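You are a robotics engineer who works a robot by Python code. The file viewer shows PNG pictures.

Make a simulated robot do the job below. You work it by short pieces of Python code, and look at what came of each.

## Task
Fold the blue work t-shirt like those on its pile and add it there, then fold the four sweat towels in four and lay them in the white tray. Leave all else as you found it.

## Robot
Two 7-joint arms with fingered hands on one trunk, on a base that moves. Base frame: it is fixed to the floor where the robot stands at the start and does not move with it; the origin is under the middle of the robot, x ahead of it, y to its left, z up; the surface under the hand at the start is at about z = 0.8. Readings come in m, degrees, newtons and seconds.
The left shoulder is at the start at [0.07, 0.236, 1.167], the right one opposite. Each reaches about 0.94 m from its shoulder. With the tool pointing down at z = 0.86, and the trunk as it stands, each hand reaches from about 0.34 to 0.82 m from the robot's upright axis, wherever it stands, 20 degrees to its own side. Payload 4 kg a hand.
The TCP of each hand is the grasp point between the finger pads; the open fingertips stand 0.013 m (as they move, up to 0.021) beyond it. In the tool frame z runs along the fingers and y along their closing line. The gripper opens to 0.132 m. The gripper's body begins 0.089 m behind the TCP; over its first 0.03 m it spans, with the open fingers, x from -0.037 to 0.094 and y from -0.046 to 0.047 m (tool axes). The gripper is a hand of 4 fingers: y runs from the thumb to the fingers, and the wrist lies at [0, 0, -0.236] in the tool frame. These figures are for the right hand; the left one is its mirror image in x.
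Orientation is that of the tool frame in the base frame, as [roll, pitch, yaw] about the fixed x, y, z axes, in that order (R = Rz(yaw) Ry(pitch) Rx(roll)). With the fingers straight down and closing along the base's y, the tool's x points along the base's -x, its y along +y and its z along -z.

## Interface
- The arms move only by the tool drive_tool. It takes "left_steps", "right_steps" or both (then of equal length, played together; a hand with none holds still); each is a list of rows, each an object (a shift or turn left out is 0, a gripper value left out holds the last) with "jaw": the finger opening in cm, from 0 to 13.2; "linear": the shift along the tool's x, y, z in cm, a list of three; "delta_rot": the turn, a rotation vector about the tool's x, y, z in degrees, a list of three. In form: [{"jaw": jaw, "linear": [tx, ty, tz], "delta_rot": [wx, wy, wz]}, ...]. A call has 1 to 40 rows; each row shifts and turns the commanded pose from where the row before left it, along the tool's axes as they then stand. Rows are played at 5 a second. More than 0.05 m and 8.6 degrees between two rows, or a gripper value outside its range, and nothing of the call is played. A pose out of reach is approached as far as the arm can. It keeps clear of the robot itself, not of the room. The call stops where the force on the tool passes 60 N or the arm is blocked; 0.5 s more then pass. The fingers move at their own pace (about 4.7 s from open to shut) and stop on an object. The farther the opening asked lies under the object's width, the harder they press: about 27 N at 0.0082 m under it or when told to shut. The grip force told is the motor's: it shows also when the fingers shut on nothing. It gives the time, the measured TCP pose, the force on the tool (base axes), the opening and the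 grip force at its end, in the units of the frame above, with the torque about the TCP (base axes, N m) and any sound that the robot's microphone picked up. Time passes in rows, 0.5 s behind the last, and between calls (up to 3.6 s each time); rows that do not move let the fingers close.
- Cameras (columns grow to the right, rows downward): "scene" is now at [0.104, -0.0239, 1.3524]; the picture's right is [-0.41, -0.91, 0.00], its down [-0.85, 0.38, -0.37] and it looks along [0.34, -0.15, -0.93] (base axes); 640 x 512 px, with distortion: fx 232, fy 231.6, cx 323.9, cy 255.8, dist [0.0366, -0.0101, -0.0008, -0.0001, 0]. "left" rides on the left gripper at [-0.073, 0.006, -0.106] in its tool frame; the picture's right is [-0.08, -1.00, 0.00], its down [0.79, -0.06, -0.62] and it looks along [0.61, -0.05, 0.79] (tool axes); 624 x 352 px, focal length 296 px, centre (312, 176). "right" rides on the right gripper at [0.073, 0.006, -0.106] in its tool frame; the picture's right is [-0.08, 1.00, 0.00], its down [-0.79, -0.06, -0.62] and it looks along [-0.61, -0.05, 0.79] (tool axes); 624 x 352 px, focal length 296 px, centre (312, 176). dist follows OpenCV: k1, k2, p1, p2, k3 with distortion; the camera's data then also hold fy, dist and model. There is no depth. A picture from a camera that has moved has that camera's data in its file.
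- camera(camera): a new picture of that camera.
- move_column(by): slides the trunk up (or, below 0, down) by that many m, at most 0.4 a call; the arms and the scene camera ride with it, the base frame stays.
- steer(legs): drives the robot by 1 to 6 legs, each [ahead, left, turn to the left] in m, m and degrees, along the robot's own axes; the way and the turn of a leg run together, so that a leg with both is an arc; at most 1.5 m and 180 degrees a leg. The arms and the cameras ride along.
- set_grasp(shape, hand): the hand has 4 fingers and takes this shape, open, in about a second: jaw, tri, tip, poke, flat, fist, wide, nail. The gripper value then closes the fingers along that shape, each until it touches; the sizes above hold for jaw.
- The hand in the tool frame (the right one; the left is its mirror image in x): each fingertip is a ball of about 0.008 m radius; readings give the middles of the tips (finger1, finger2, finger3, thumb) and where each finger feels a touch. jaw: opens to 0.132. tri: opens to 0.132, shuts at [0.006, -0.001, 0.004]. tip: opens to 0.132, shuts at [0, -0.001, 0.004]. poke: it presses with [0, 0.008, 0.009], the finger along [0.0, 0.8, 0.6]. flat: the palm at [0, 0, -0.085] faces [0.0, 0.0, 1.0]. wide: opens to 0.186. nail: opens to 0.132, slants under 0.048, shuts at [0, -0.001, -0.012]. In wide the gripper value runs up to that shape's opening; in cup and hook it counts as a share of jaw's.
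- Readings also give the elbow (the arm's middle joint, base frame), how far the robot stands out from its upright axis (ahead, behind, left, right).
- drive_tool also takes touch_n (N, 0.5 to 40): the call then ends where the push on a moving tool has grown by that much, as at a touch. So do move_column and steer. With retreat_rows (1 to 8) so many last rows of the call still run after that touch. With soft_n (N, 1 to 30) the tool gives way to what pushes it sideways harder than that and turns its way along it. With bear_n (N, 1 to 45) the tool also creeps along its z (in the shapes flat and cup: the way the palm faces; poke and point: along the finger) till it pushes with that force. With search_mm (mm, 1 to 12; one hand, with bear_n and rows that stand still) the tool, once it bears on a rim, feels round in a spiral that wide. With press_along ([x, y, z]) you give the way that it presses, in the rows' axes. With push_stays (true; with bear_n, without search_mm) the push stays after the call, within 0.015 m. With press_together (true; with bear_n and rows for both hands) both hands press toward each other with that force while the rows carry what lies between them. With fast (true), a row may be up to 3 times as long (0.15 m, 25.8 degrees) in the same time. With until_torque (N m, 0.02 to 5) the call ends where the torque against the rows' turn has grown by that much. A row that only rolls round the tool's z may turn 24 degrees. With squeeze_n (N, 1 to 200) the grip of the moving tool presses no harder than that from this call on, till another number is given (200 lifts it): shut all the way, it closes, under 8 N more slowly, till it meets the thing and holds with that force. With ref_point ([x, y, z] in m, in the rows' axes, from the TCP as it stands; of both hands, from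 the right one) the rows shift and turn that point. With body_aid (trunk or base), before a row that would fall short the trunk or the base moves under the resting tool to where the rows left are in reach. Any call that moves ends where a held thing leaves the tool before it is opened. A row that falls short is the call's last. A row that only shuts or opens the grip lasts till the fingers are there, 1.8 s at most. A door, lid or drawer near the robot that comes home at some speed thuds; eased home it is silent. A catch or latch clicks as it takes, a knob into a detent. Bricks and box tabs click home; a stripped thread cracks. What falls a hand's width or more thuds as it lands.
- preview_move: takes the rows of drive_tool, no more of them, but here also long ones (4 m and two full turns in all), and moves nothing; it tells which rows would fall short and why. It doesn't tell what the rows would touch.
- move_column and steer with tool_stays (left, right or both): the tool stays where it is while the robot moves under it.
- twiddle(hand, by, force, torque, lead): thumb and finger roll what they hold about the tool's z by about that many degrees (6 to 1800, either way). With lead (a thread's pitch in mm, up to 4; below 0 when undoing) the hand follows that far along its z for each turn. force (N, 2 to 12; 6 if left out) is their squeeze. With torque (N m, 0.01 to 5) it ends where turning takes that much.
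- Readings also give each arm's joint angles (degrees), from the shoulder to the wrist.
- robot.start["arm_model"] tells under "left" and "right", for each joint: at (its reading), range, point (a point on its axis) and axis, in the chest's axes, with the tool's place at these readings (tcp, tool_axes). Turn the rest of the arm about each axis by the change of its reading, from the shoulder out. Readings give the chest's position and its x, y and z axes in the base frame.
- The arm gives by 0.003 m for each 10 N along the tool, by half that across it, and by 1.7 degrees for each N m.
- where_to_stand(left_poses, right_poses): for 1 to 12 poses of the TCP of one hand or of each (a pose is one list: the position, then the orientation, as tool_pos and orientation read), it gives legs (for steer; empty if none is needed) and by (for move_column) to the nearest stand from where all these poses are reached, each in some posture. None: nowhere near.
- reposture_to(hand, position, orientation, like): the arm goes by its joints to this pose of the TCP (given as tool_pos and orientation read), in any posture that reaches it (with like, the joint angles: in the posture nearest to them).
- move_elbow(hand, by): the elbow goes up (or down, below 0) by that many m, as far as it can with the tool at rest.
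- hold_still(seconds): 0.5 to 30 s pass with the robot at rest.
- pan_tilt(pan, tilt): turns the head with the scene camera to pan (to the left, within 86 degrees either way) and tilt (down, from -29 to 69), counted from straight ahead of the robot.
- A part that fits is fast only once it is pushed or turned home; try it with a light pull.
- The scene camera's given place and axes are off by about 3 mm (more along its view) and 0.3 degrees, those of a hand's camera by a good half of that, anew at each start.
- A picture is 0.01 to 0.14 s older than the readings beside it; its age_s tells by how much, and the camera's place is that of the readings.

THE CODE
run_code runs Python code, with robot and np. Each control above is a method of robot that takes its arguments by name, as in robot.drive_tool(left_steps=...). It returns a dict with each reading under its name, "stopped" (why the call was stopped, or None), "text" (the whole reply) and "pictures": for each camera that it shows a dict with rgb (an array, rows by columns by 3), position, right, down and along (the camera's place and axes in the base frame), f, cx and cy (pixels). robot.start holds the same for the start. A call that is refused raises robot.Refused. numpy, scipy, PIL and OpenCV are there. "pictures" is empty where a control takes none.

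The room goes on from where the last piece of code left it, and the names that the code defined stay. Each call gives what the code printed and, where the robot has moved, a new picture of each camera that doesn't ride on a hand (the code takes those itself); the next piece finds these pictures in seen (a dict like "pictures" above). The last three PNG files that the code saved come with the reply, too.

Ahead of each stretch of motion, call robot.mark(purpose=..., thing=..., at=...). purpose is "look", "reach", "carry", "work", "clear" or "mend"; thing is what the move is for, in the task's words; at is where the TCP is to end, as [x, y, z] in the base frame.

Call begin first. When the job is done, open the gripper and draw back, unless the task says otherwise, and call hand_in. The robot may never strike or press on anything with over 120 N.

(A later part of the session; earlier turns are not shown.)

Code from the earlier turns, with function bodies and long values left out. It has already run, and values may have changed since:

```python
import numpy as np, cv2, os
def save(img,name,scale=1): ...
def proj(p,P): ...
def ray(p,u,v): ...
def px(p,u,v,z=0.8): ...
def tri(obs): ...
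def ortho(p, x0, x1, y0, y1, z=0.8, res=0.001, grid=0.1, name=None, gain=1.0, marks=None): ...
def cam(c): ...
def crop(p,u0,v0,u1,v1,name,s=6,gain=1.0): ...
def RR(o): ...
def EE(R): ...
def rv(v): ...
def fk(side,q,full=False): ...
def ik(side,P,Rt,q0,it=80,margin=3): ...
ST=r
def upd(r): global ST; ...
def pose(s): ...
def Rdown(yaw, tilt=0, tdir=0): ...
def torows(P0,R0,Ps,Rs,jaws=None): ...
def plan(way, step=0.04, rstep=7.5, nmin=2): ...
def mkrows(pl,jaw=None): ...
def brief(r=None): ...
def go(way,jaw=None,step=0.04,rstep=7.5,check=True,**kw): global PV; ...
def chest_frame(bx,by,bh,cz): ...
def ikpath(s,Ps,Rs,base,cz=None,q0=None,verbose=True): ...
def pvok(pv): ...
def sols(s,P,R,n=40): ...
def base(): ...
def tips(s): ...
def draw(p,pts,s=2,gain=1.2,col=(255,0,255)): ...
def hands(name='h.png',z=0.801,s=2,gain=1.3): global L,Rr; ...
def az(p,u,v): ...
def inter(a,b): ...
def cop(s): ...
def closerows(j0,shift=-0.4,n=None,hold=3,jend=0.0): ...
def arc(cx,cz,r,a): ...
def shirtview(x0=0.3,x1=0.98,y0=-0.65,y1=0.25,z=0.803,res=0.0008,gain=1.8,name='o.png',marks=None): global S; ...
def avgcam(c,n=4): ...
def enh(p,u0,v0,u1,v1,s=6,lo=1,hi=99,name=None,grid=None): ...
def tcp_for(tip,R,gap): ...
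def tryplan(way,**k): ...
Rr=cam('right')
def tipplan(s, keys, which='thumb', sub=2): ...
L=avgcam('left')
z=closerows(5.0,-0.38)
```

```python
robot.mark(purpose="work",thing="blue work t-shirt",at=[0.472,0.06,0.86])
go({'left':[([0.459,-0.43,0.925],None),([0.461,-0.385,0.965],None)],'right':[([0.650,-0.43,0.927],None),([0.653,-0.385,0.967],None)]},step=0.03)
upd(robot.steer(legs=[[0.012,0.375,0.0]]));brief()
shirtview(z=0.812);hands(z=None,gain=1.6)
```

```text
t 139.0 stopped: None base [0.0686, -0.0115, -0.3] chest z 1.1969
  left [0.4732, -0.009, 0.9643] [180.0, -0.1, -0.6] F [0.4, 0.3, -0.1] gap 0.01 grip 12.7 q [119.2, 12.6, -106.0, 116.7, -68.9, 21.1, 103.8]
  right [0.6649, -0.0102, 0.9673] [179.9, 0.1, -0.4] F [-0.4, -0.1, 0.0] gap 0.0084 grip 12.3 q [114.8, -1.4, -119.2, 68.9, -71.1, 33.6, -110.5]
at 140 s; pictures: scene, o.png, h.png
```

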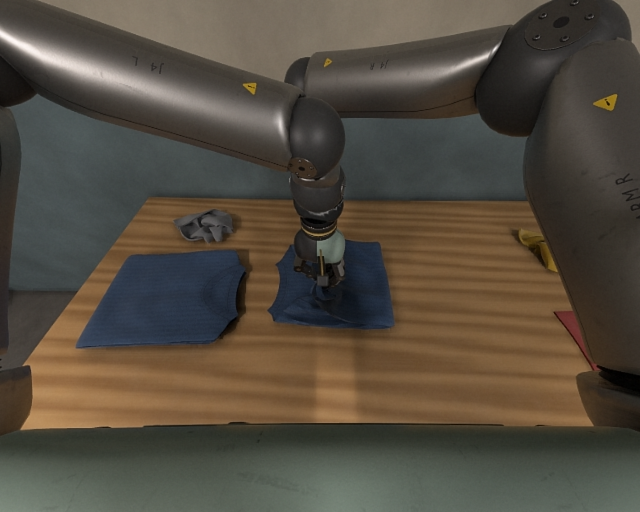

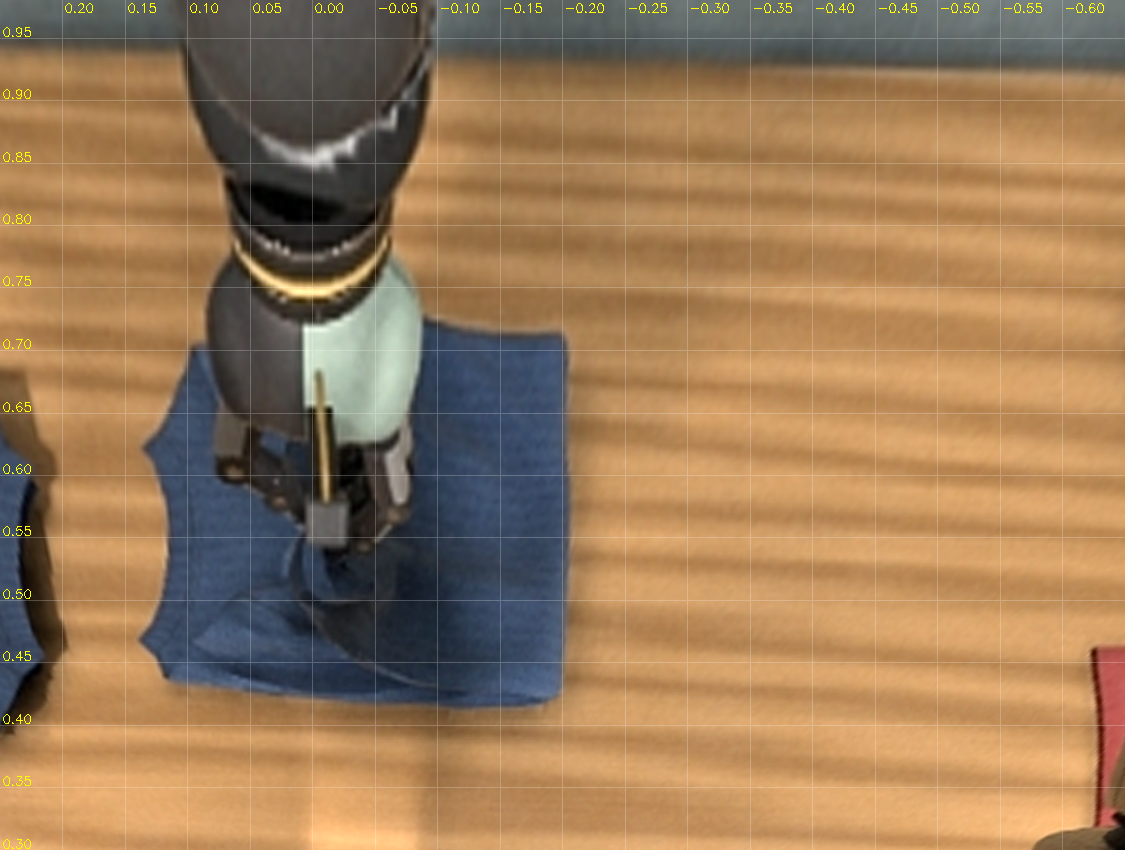

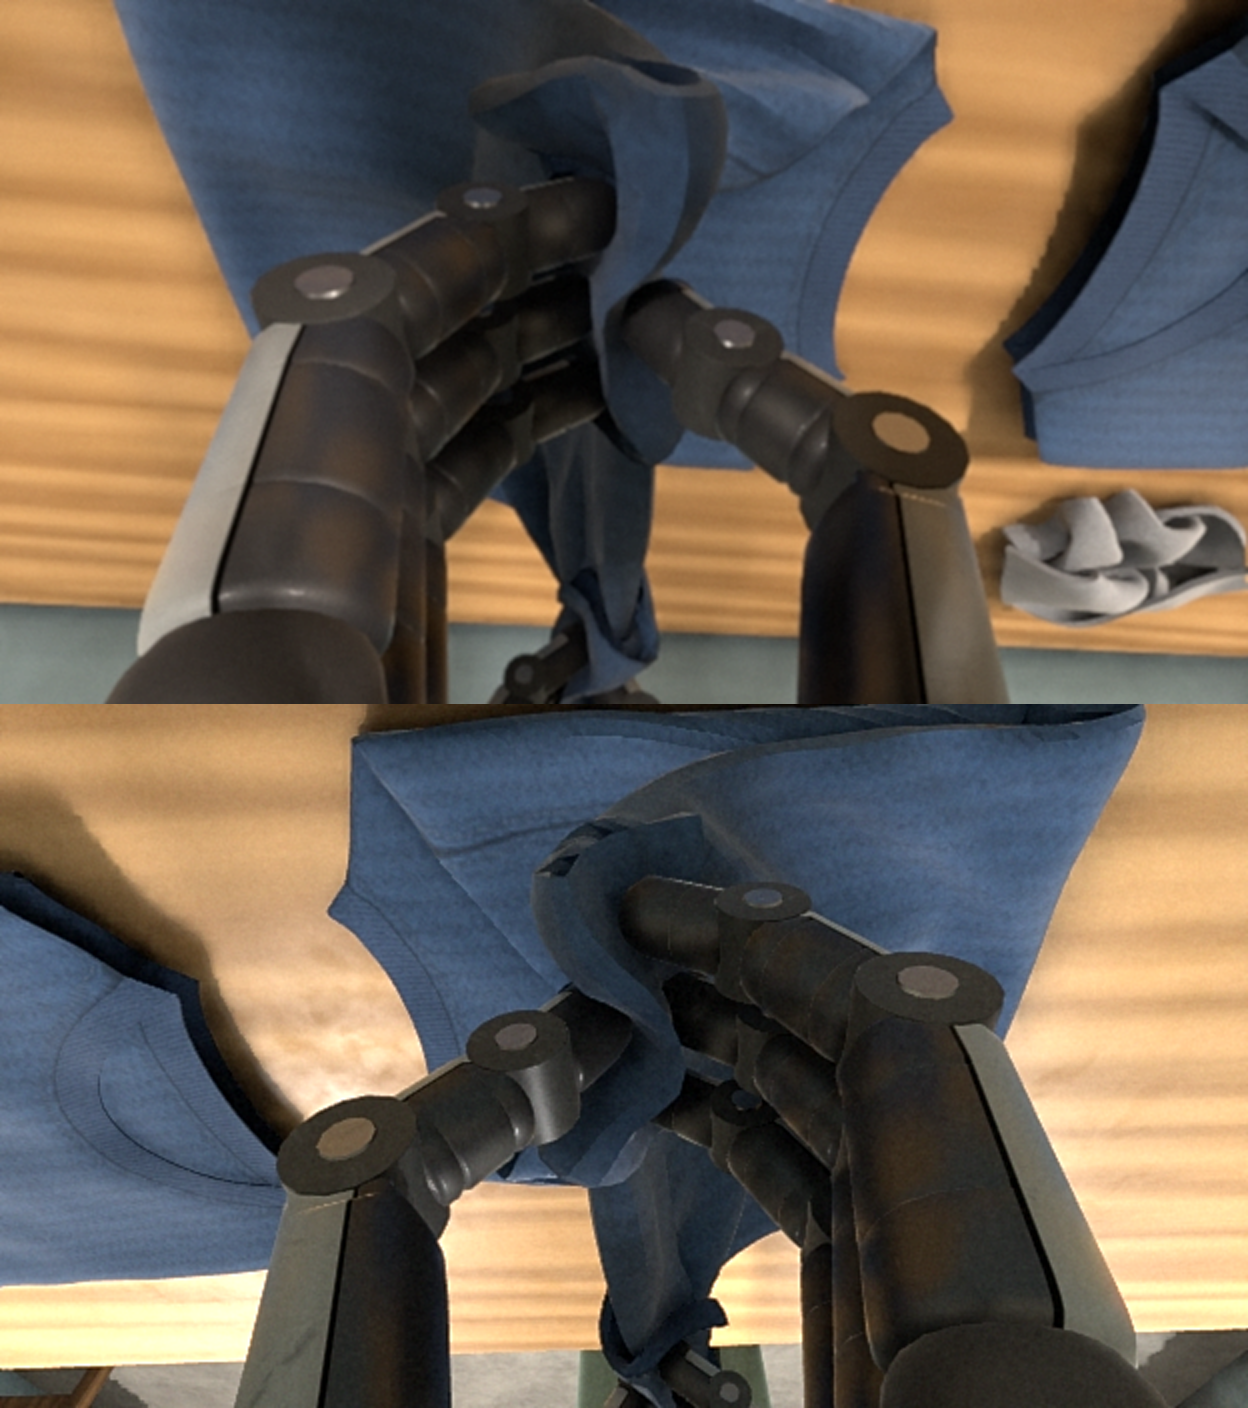

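```python
print('pile far collar pt',tri([(L,1014/2,372/2),(Rr,178/2,(994-704)/2)]))
print('shirt far collar pt',tri([(L,845/2,378/2),(Rr,329/2,(912-704)/2)]))
S=avgcam('scene');enh(S,70,235,290,360,6,hi=60,grid=10,name='c1.png')
robot.mark(purpose="work",thing="blue work t-shirt",at=[0.477,0.062,0.852])
go({'left':[([0.475,0.035,0.91],None),([0.477,0.062,0.852],None)],'right':[([0.667,0.035,0.912],None),([0.669,0.062,0.855],None)]},step=0.025);brief()
shirtview(x0=0.3,x1=0.98,y0=-0.3,y1=0.7,z=0.815);hands(z=None,gain=1.6)
```

```text
pile far collar pt (array([0.5970789 , 0.21796776, 0.81875001]), [array([1.7, 0.8]), array([ 2. , -0.8])])
shirt far collar pt (array([0.62467661, 0.13703828, 0.79779527]), [array([1.5, 0.6]), array([ 2. , -0.5])])
t 144.2 stopped: None base [0.0686, -0.0113, -0.3] chest z 1.1964
  left [0.4771, 0.0615, 0.852] [180.0, -0.1, -0.6] F [0.2, 0.1, 0.1] gap 0.01 grip 11.6 q [108.8, 20.4, -117.8, 121.1, -63.3, 4.5, 97.1]
  right [0.6688, 0.0614, 0.8547] [179.9, 0.2, -0.4] F [-0.3, -0.3, 0.1] gap 0.0084 grip 11.5 q [101.6, -15.1, -125.1, 52.6, -64.8, 31.5, -108.7]
  * left joints allow a turn about the tool's z of [280.0, -80.0]
  * right joints allow a turn about the tool's z of [290.0, -80.0]
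at 145 s; pictures: scene, c1.png, o.png, h.png
```

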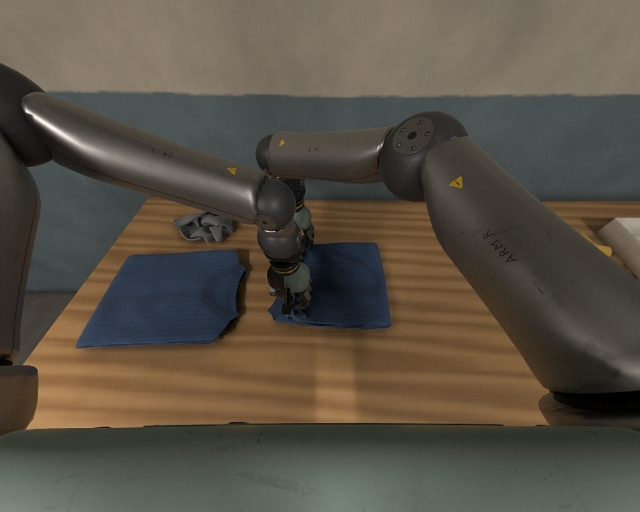

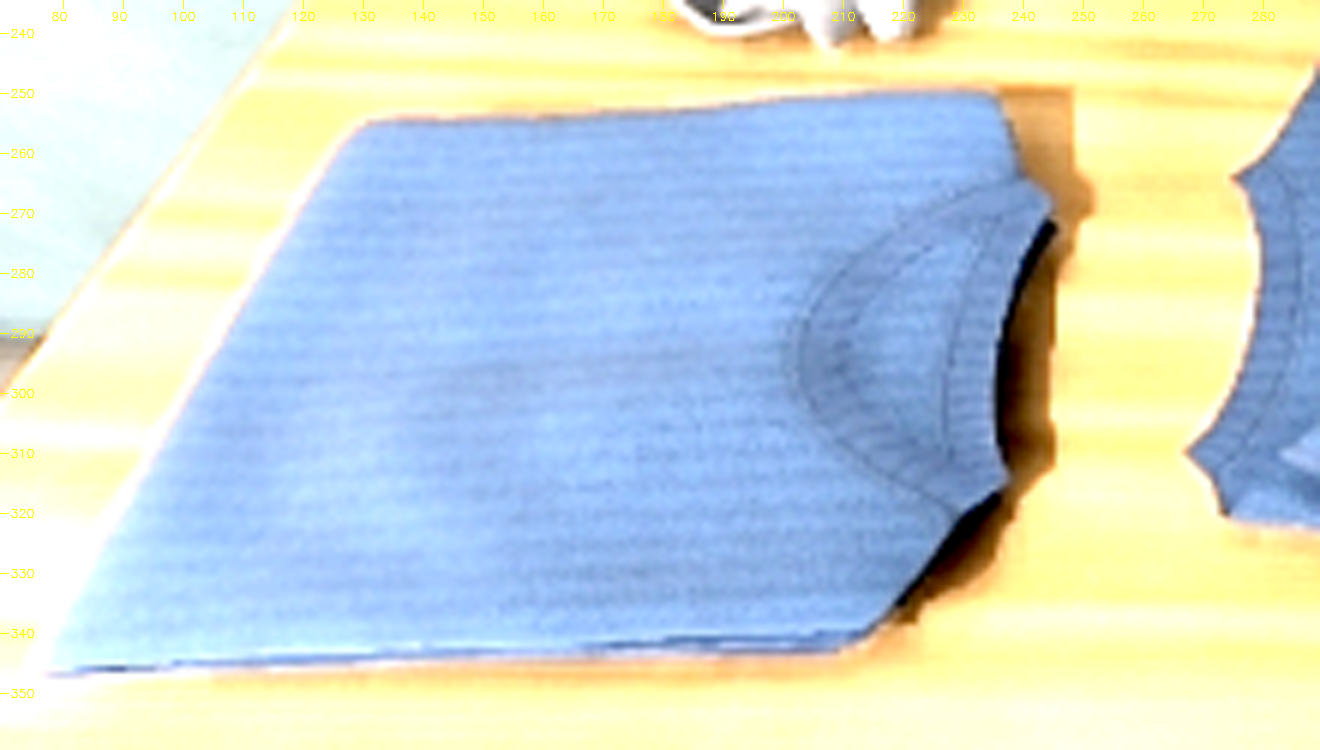

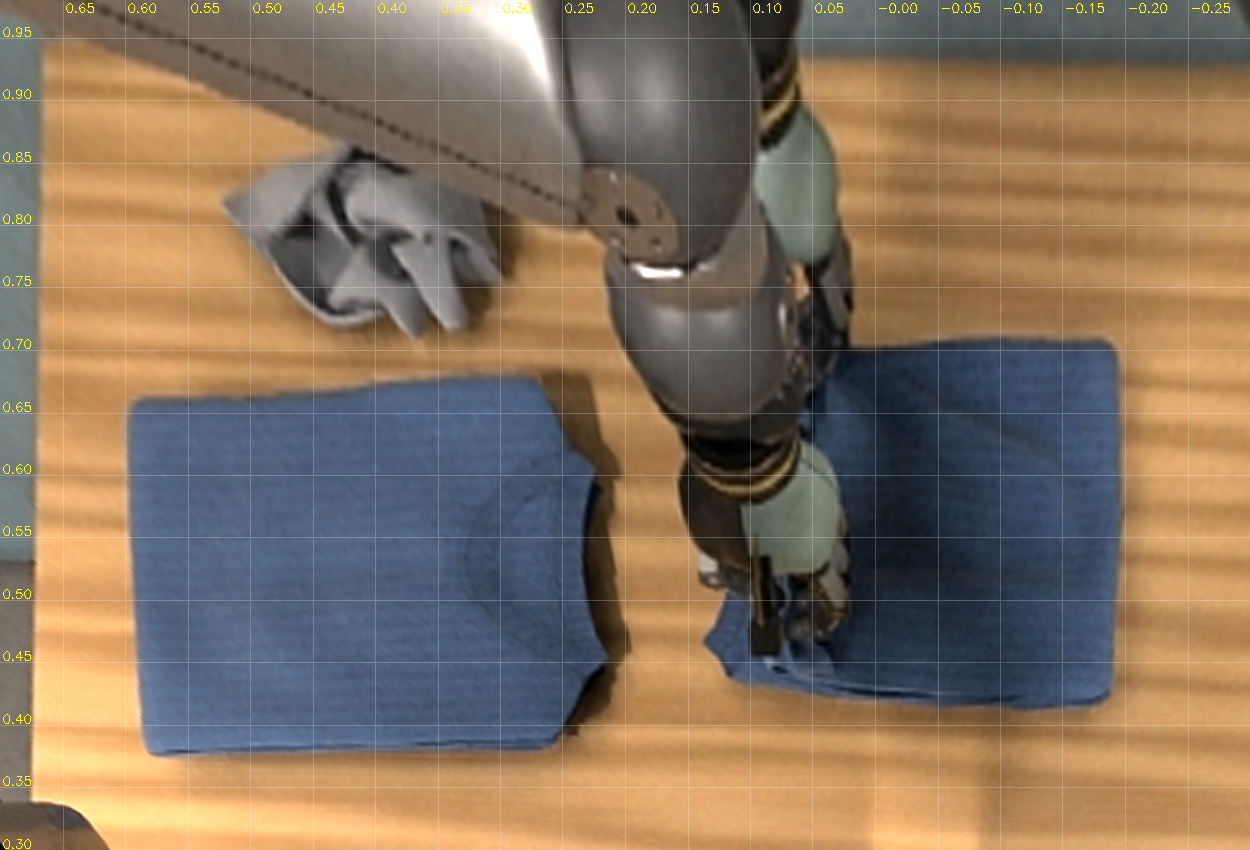

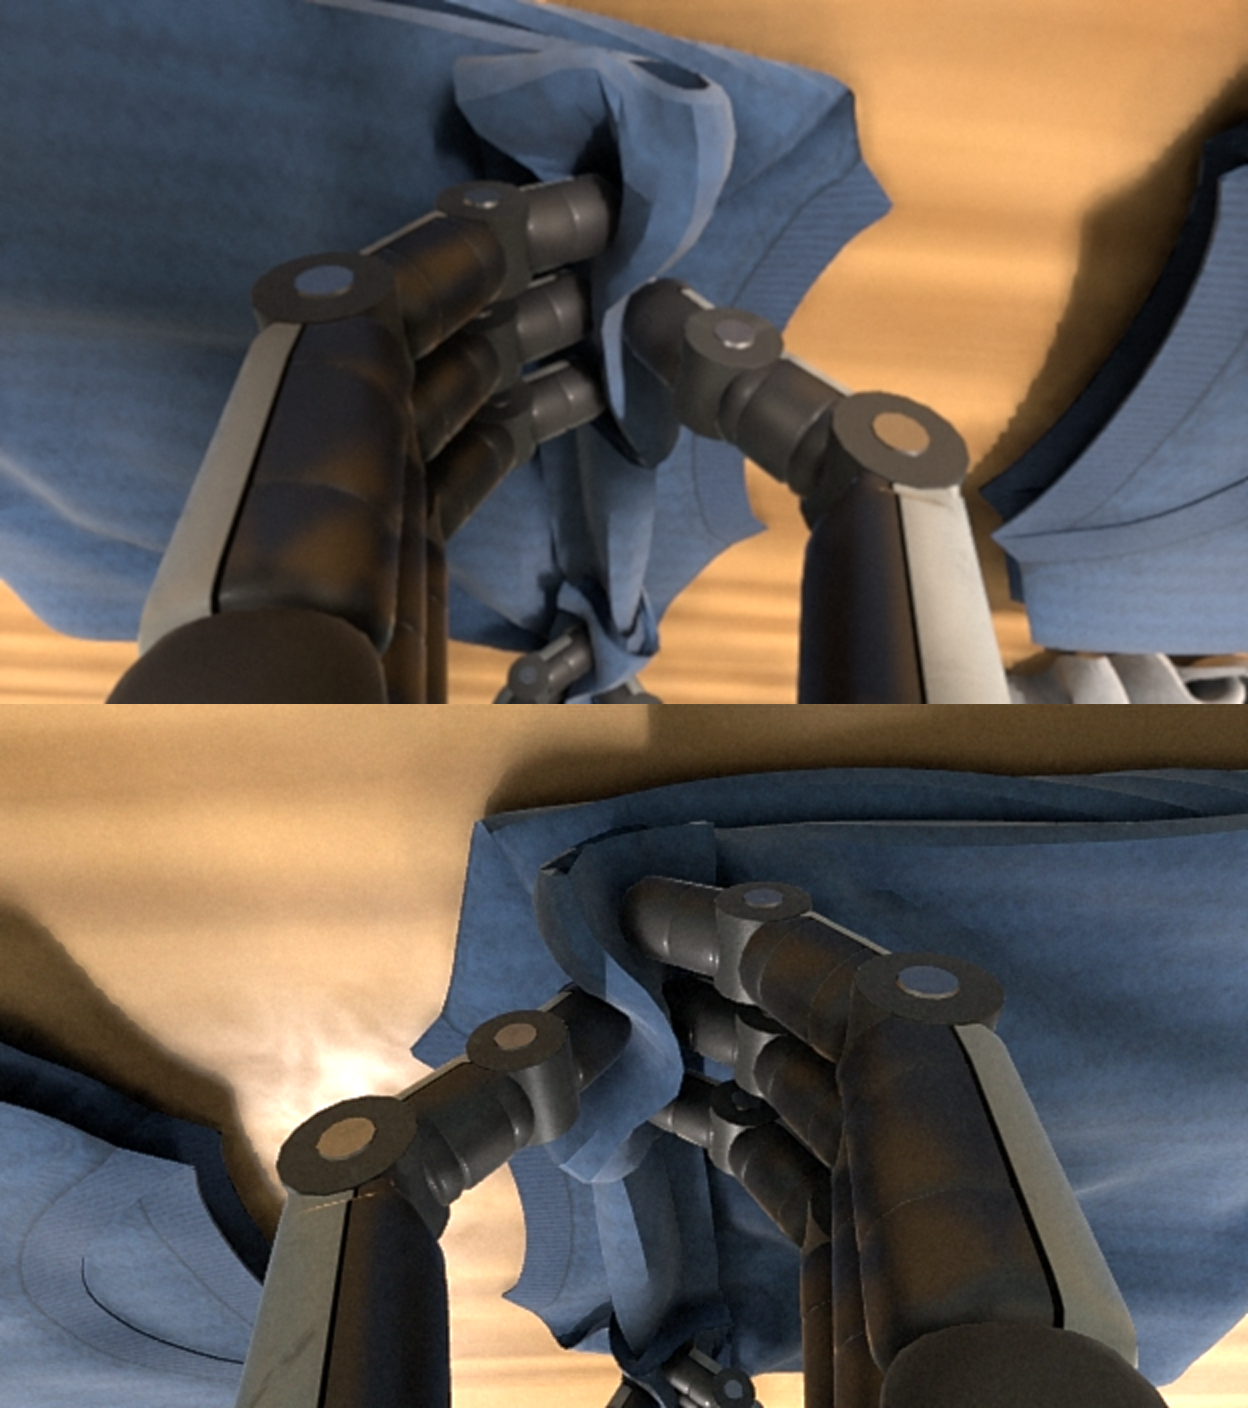

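```python
robot.mark(purpose="clear",thing="blue work t-shirt",at=[0.477,0.08,0.90])
op=[{'jaw':j,'linear':[0,-0.3,0]} for j in (1.6,2.2,2.8,3.4,4.0)]+[{'jaw':j,'linear':[0,-0.15,-1.2]} for j in (4.6,5.2,5.6,5.6)]
print(robot.preview_move(left_steps=op,right_steps=op)['text'].split('\n')[0])
upd(robot.drive_tool(left_steps=op,right_steps=op))
robot.mark(purpose="reach",thing="blue work t-shirt",at=[0.457,-0.18,0.83])
go({'left':[([0.472,0.03,0.92],None),([0.46,-0.12,0.905],None),([0.457,-0.178,0.865],Rdown(270))],'right':[([0.669,0.03,0.92],None),([0.668,-0.12,0.905],None),([0.667,-0.183,0.868],Rdown(270))]},jaw=5.6);brief()
shirtview(x0=0.3,x1=0.98,y0=-0.3,y1=0.7,z=0.815);hands(z=0.808,gain=1.6)
```

```text
every row is in reach
t 150.4 stopped: None base [0.0686, -0.0114, -0.3] chest z 1.1966
  left [0.4571, -0.1789, 0.8649] [-179.7, 0.1, -0.1] F [-0.1, 0.3, -0.2] gap 0.055 grip 0.1 q [107.2, -17.3, -110.0, 89.0, -65.3, 16.8, 107.4]
  right [0.6675, -0.1836, 0.867] [-180.0, 0.1, 0.0] F [-0.5, 0.0, -0.2] gap 0.0554 grip 0.0 q [109.1, 20.9, -126.8, 83.3, -62.3, 21.0, -118.6]
  * left joints allow a turn about the tool's z of [80.0, -70.0]
  * right joints allow a turn about the tool's z of [300.0, -60.0]
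at 150 s; pictures: scene, o.png, h.png
```

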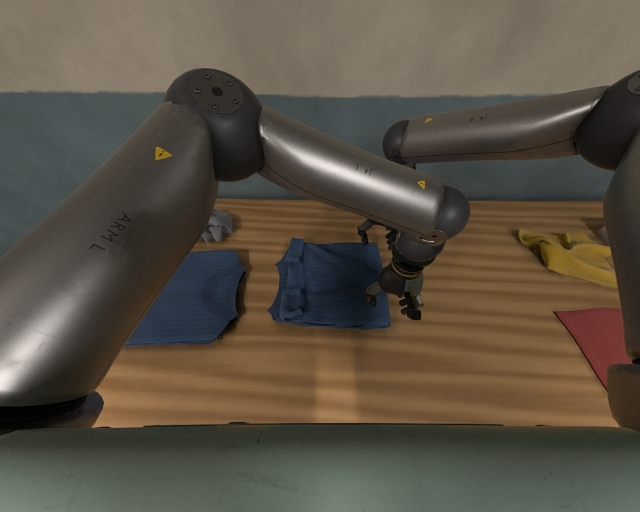

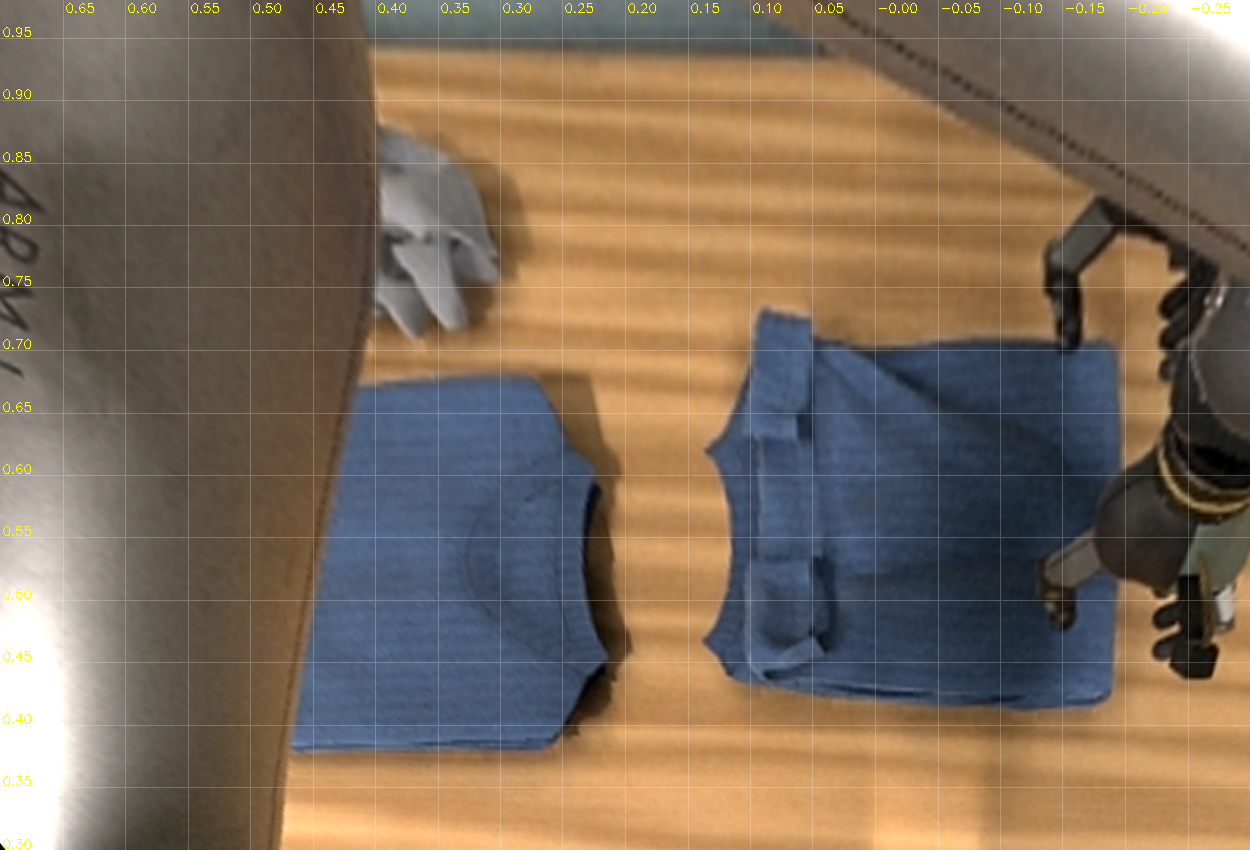

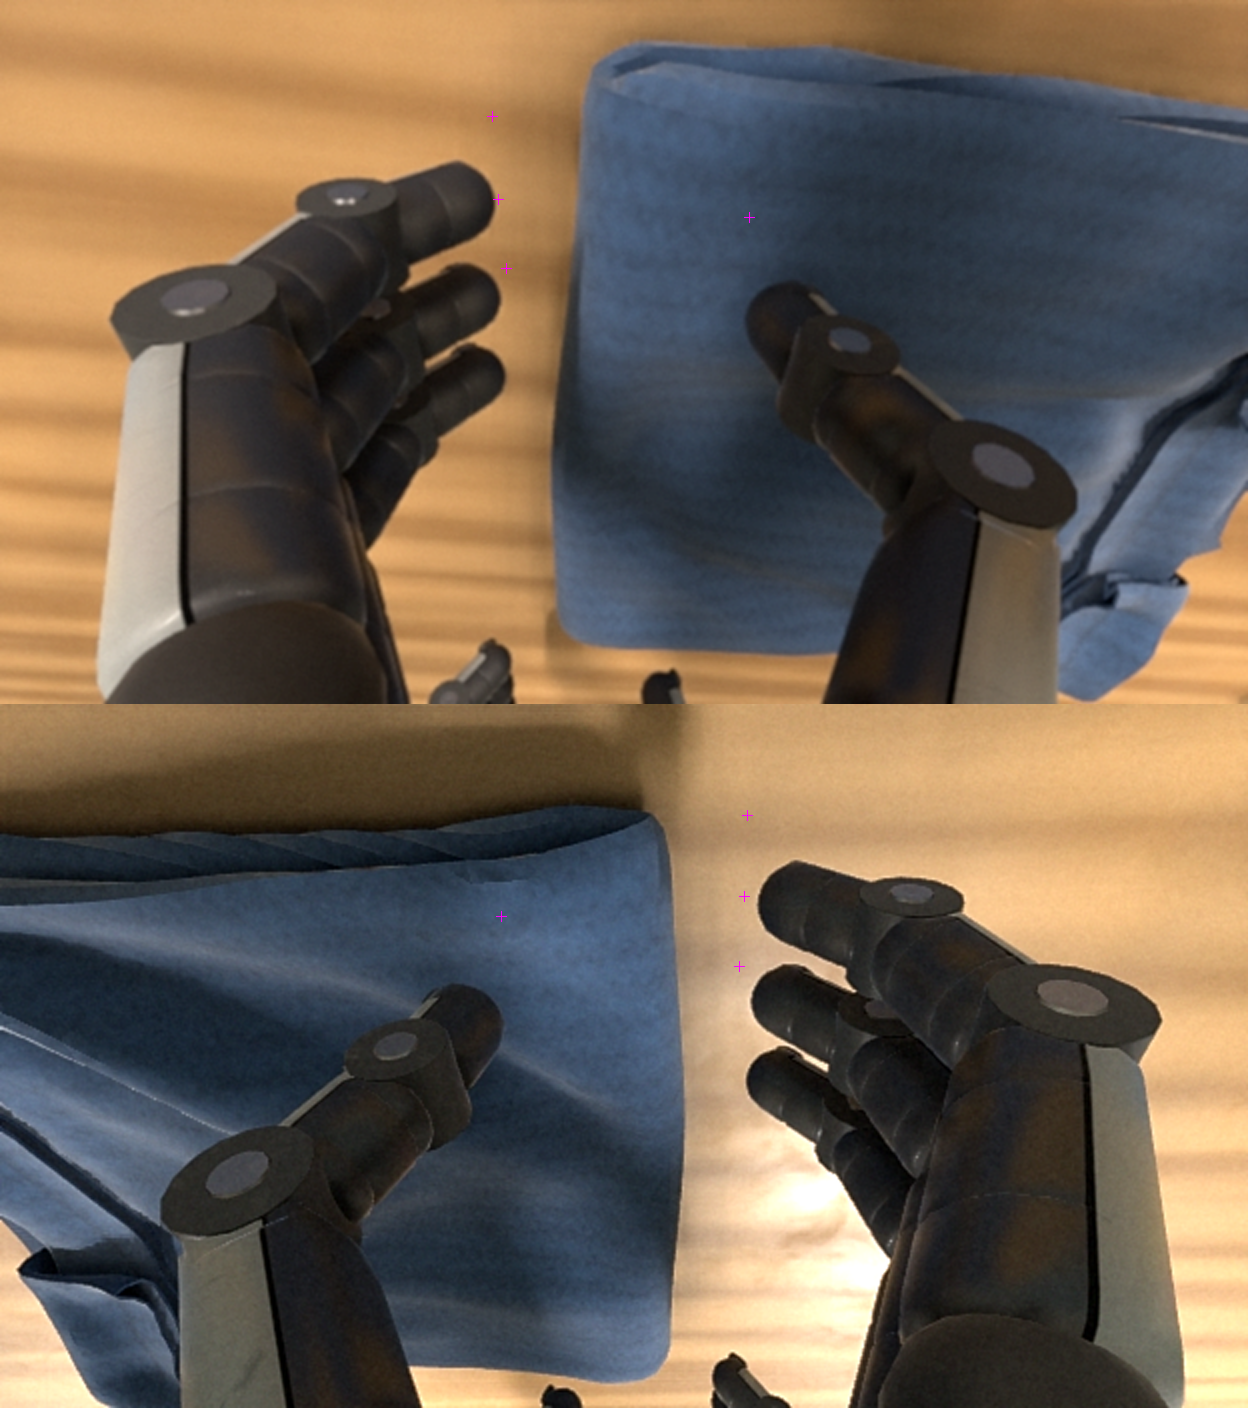

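```python
robot.mark(purpose="reach",thing="blue work t-shirt",at=[0.457,-0.165,0.822])
def nose(x,y,dz): return [([x,y,0.835+dz],5.5,Rdown(270,4,90)),([x,y,0.816+dz],5.3,Rdown(270,6,90)),([x,y,0.816+dz],4.1,Rdown(270,8,90)),([x,y,0.816+dz],3.1,Rdown(270,7,90)),([x,y,0.816+dz],2.3,Rdown(270,-3,90))]
rows=dict(left_steps=tipplan('left',nose(0.457,-0.141,0),sub=3),right_steps=tipplan('right',nose(0.663,-0.146,0.004),sub=3))
pv=robot.preview_move(**rows);print(pv['text'].split('\n')[0])
if pvok(pv):
    upd(robot.drive_tool(**rows));brief();hands(z=None,gain=1.6)
```

```text
every row is in reach
t 154.1 stopped: None base [0.0686, -0.0114, -0.3] chest z 1.1969
  left [0.457, -0.1613, 0.8215] [176.9, -0.1, 0.3] F [0.3, 0.3, 1.0] gap 0.0204 grip 2.8 q [97.4, -11.2, -108.7, 92.6, -66.5, 5.3, 104.8]
  right [0.6629, -0.1673, 0.8258] [177.0, 0.0, 0.0] F [0.1, 0.0, 0.6] gap 0.0206 grip 3.3 q [104.6, 16.4, -127.4, 81.0, -61.8, 17.3, -116.1]
  * left joints allow a turn about the tool's z of [150.0, -70.0]
  * right joints allow a turn about the tool's z of [300.0, -60.0]
at 154 s; pictures: scene, h.png
```

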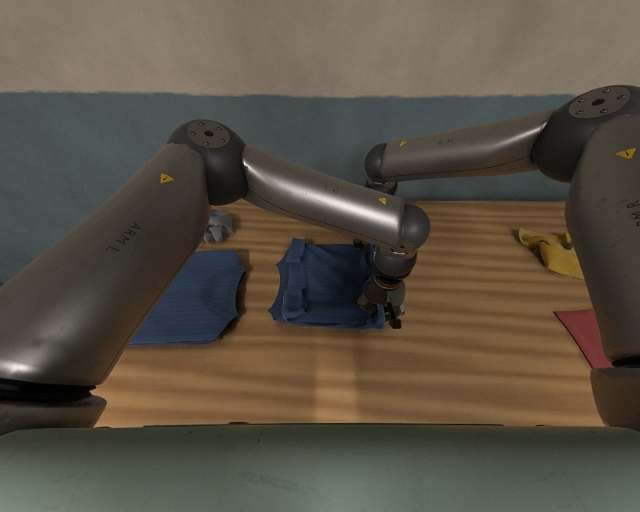

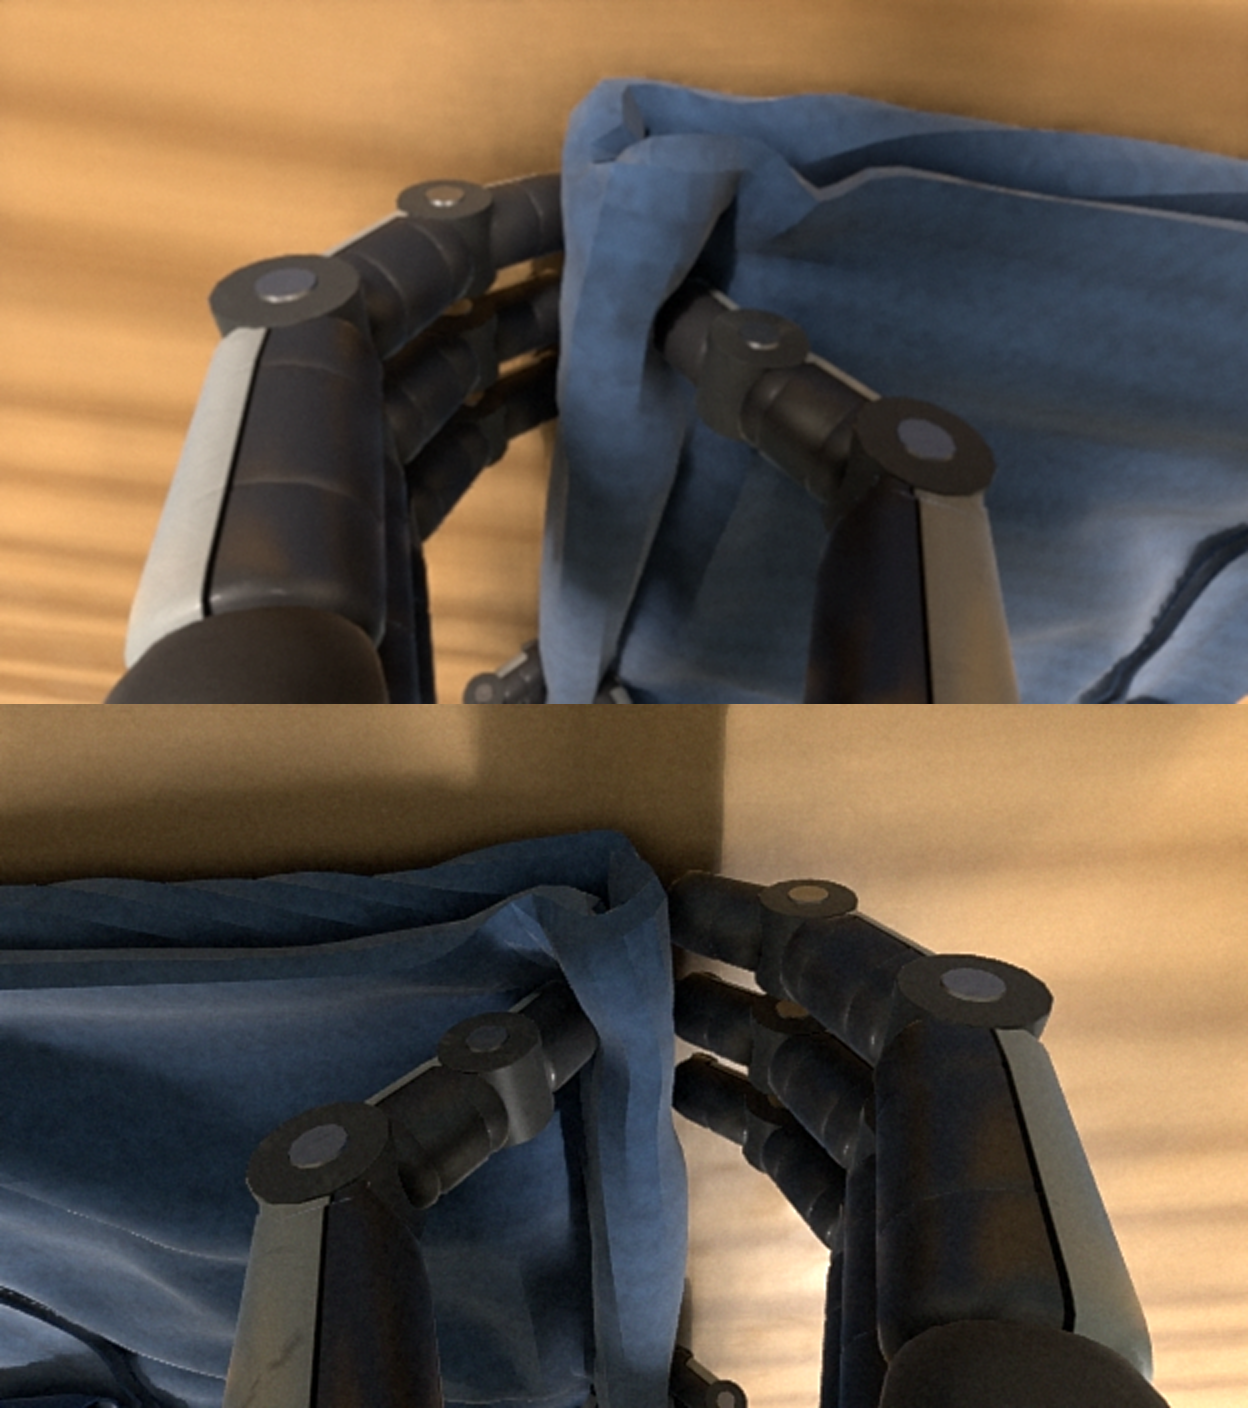

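```python
z=[{'jaw':j,'linear':[0,0,-0.08]} for j in (1.7,1.3,0.9,0.5,0.0)]+[{'jaw':0.0}]*3
upd(robot.drive_tool(left_steps=z,right_steps=z,squeeze_n=14));brief()
robot.mark(purpose="carry",thing="blue work t-shirt",at=[0.44,0.0,1.07])
go({'left':[([0.457,-0.15,0.86],Rdown(270)),([0.45,-0.08,0.96],None),([0.44,0.0,1.07],None)],'right':[([0.664,-0.153,0.863],Rdown(270)),([0.658,-0.08,0.963],None),([0.649,0.0,1.073],None)]},step=0.028);brief()
if not ST['stopped']:
    robot.mark(purpose="carry",thing="blue work t-shirt",at=[0.44,0.0,1.23])
    upd(robot.move_column(by=0.16));brief()
hands(z=None,gain=1.6)
```

```text
t 157.3 stopped: None base [0.0686, -0.0114, -0.3] chest z 1.1969
  left [0.4577, -0.1611, 0.8245] [176.9, -0.1, 0.3] F [0.4, 0.7, 0.5] gap 0.012 grip 14.0 q [97.7, -11.1, -108.4, 92.7, -66.8, 5.7, 104.7]
  right [0.6625, -0.1671, 0.8291] [177.0, 0.0, 0.1] F [-0.2, 0.3, 0.6] gap 0.008 grip 14.1 q [104.9, 16.5, -127.3, 81.4, -62.0, 17.5, -116.0]
  * left_mean force [0.44, 0.59, 0.37]
  * right_mean force [-0.3, 0.39, 0.47]
  * left joints allow a turn about the tool's z of [150.0, -70.0]
  * right joints allow a turn about the tool's z of [300.0, -60.0]
t 160.4 stopped: None base [0.0686, -0.0113, -0.3] chest z 1.1969
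  left [0.4408, 0.0006, 1.0703] [179.8, 0.0, -0.2] F [1.9, 0.3, -0.9] gap 0.0116 grip 14.4 q [134.6, 16.7, -101.3, 120.5, -68.2, 37.3, 107.2]
  right [0.6497, 0.0004, 1.0739] [180.0, -0.2, -0.2] F [-2.2, 0.2, -0.7] gap 0.008 grip 13.5 q [128.7, -4.6, -123.2, 68.6, -71.3, 48.4, -110.4]
  * left joints allow a turn about the tool's z of [290.0, -60.0]
  * right joints allow a turn about the tool's z of [290.0, -90.0]
t 163.0 stopped: None base [0.0687, -0.0113, -0.3] chest z 1.357
  left [0.4409, 0.0007, 1.2294] [179.8, 0.0, -0.2] F [1.6, 0.2, -1.0] gap 0.0116 grip 14.3 q [134.5, 16.6, -101.4, 120.5, -68.1, 37.2, 107.2]
  right [0.6497, 0.001, 1.233] [180.0, -0.2, -0.2] F [-1.7, 0.3, -0.6] gap 0.008 grip 14.0 q [128.5, -4.5, -123.0, 68.7, -71.4, 48.1, -110.3]
at 163 s; pictures: scene, h.png
```

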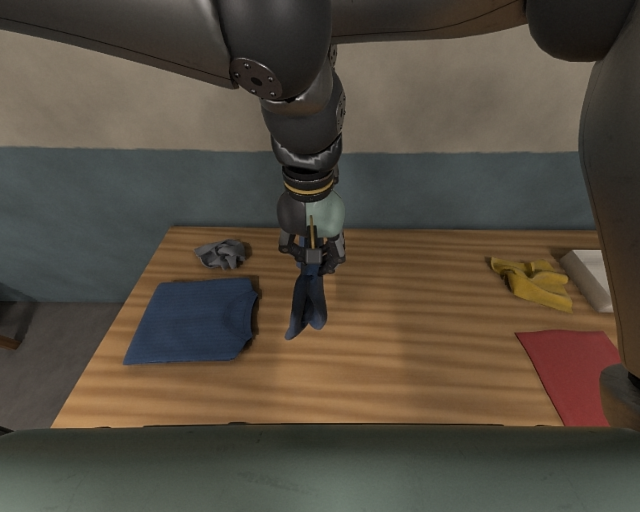

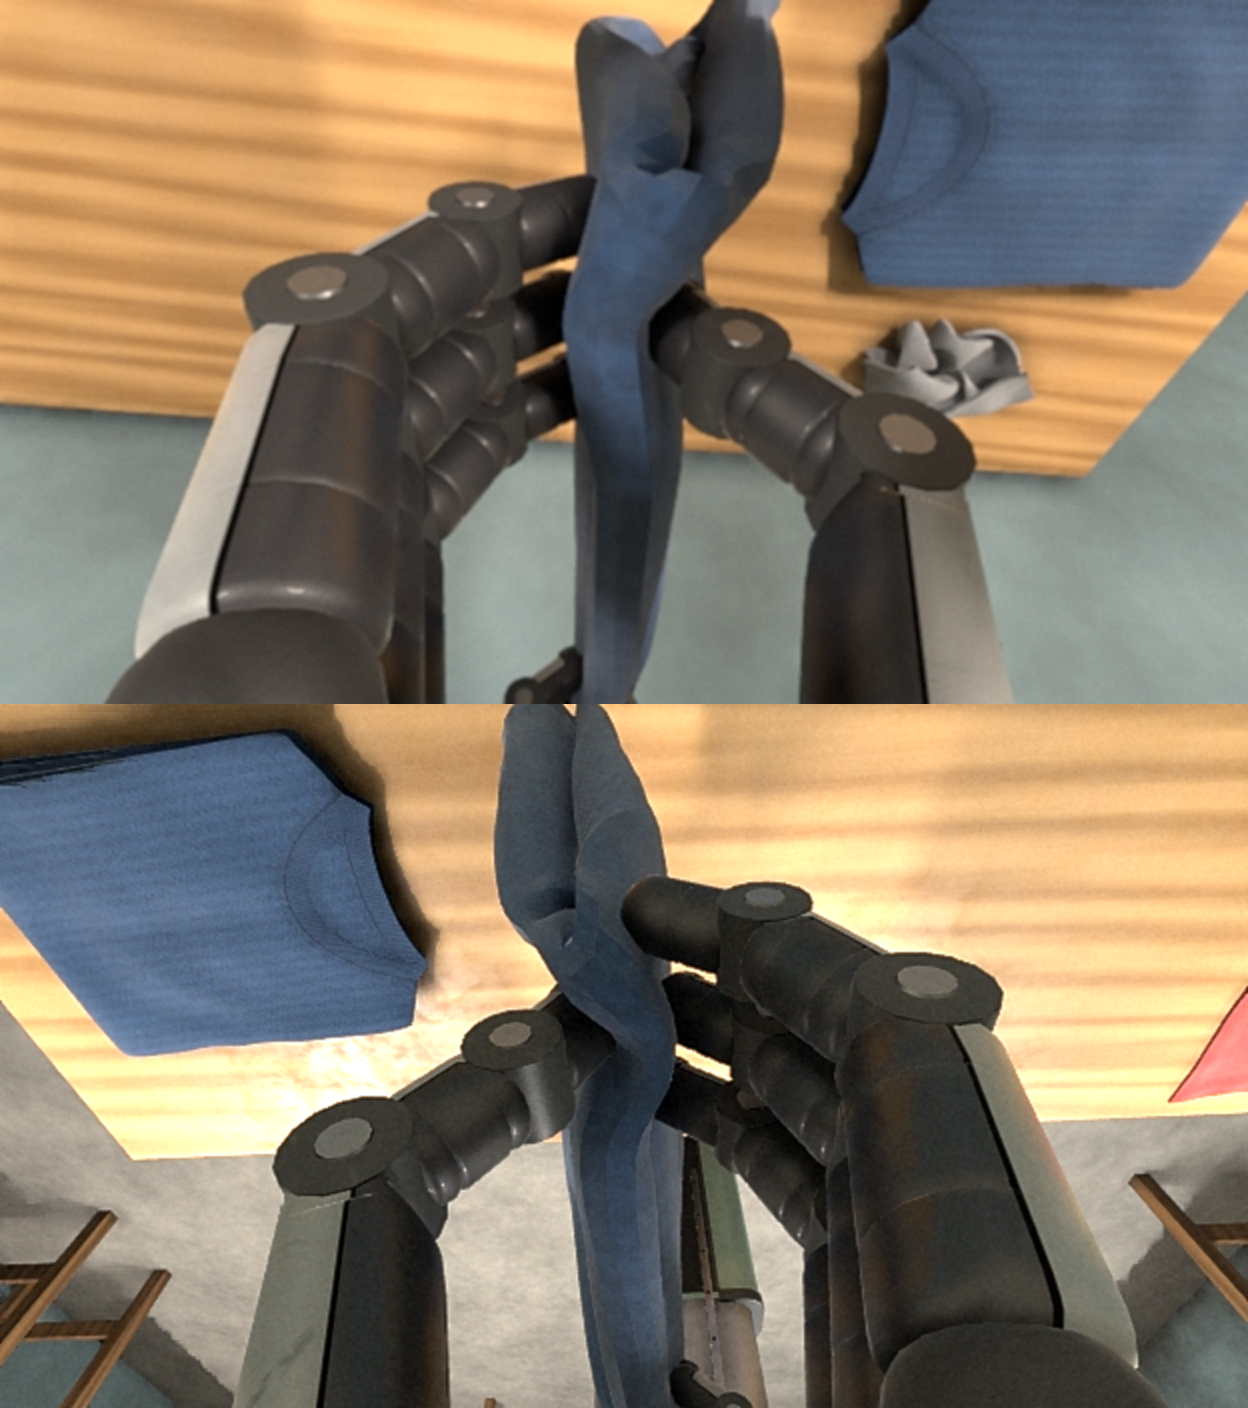

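```python
S=avgcam('scene');L=avgcam('left');Rr=avgcam('right')
a=enh(S,270,255,345,350,9,hi=30,grid=10);b=enh(L,270,0,410,120,7,hi=55,grid=20)
im=np.zeros((max(a.shape[0],b.shape[0]),a.shape[1]+b.shape[1],3),np.uint8);im[:a.shape[0],:a.shape[1]]=a;im[:b.shape[0],a.shape[1]:]=b
save(im,'c1.png')
print(S['position'])
for z in (0.87,0.89): print(px(S,287,338,z),px(S,318,329,z),px(S,326,322,z))
```

```text
[ 0.1945 -0.0134  1.5613]
[0.42653357 0.09362714 0.87      ] [0.4526147  0.00248755 0.87      ] [ 0.47432727 -0.02198387  0.87      ]
[0.4198206  0.09053074 0.89      ] [0.44514719 0.00202791 0.89      ] [ 0.46623159 -0.02173553  0.89      ]
at 165 s; pictures: c1.png
```

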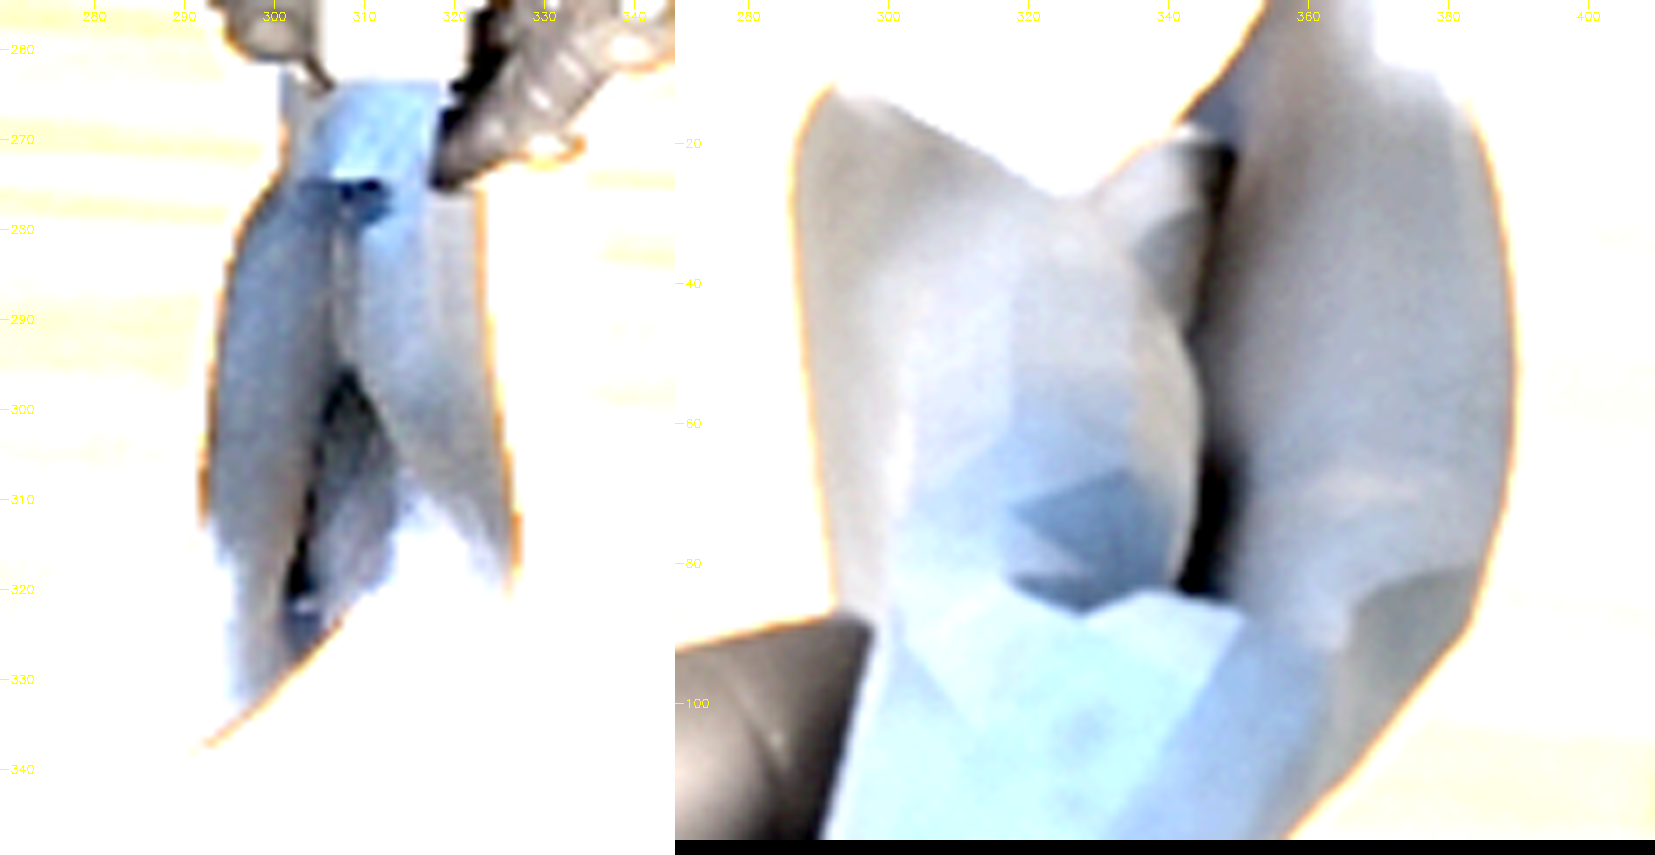

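```python
cz=1.357
for by in (0.33,0.36):
  print('by',by)
  ikpath('left',[[0.423,0.19,1.22],[0.423,0.30,1.10],[0.423,0.40,1.0]],[Rdown(270)]*3,(0.069,by,0),cz=cz)
  ikpath('right',[[0.63,0.19,1.22],[0.63,0.30,1.10],[0.63,0.40,1.0]],[Rdown(270)]*3,(0.069,by,0),cz=cz)
for by,tl in ((0.55,0),(0.6,15),(0.64,25)):
  print('by',by,tl)
  ikpath('left',[[0.423,0.42,1.0],[0.423,0.575,0.86]],[Rdown(270,tl,270)]*2,(0.069,by,0),cz=cz)
  ikpath('right',[[0.63,0.42,1.0],[0.63,0.575,0.86]],[Rdown(270,tl,270)]*2,(0.069,by,0),cz=cz)
```

```text
by 0.33
left [0.423 0.19  1.22 ] [133.  -8. -98. 100. -66.  39. 114.] 0.0002
left [0.423 0.3   1.1  ] [ 121.    5. -108.  121.  -61.   19.  117.] 0.0
left [0.423 0.4   1.   ] [ 112.   16. -123.  130.  -57.    1.  108.] 0.0
right [0.63 0.19 1.22] [ 132.   20. -125.   91.  -71.   39. -114.] 0.0
right [0.63 0.3  1.1 ] [ 117.    7. -122.   86.  -63.   29. -101.] 0.0001
right [0.63 0.4  1.  ] [ 104.  -10. -125.   69.  -59.   26.  -98.] 0.0
by 0.36
left [0.423 0.19  1.22 ] [134. -13. -99.  94. -66.  41. 113.] 0.0
left [0.423 0.3   1.1  ] [ 121.    0. -107.  117.  -61.   20.  117.] 0.0
left [0.423 0.4   1.   ] [ 112.   10. -121.  127.  -56.    2.  111.] 0.0
right [0.63 0.19 1.22] [ 133.   23. -126.   92.  -72.   38. -117.] 0.0
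right [0.63 0.3  1.1 ] [ 118.   11. -123.   90.  -63.   28. -103.] 0.0001
right [0.63 0.4  1.  ] [ 105.   -5. -125.   74.  -59.   24.  -98.] 0.0
by 0.55 0
left [0.423 0.42  1.   ] [ 110.  -15. -115.  102.  -57.   13.  116.] 0.0001
left [0.423 0.575 0.86 ] [  97.   -0. -136.  112.  -45.   -9.  106.] 0.0
right [0.63 0.42 1.  ] [ 109.   19. -129.   92.  -57.   17. -108.] 0.0
right [0.63  0.575 0.86 ] [  89.   -8. -131.   63.  -52.   16. -104.] 0.0
by 0.6 15
left [0.423 0.42  1.   ] [ 105.   -9. -113.  105.  -48.    2.  114.] 0.0
left [0.423 0.575 0.86 ] [  92.    8. -133.  113.  -33.  -15.   95.] 0.0
right [0.63 0.42 1.  ] [ 111.   11. -136.   90.  -64.   17. -107.] 0.0002
right [0.63  0.575 0.86 ] [  88.  -16. -139.   56.  -62.   21. -104.] 0.0002
by 0.64 25
left [0.423 0.42  1.   ] [ 100.   -7. -113.  104.  -41.   -5.  110.] 0.0002
left [0.423 0.575 0.86 ] [  88.   11. -132.  112.  -24.  -17.   88.] 0.0
right [0.63 0.42 1.  ] [ 111.    6. -141.   88.  -68.   17. -107.] 0.0002
right [0.63  0.575 0.86 ] [  85.  -20. -144.   49.  -70.   22. -108.] 0.0
at 165 s; pictures: none, as the robot has not moved
```

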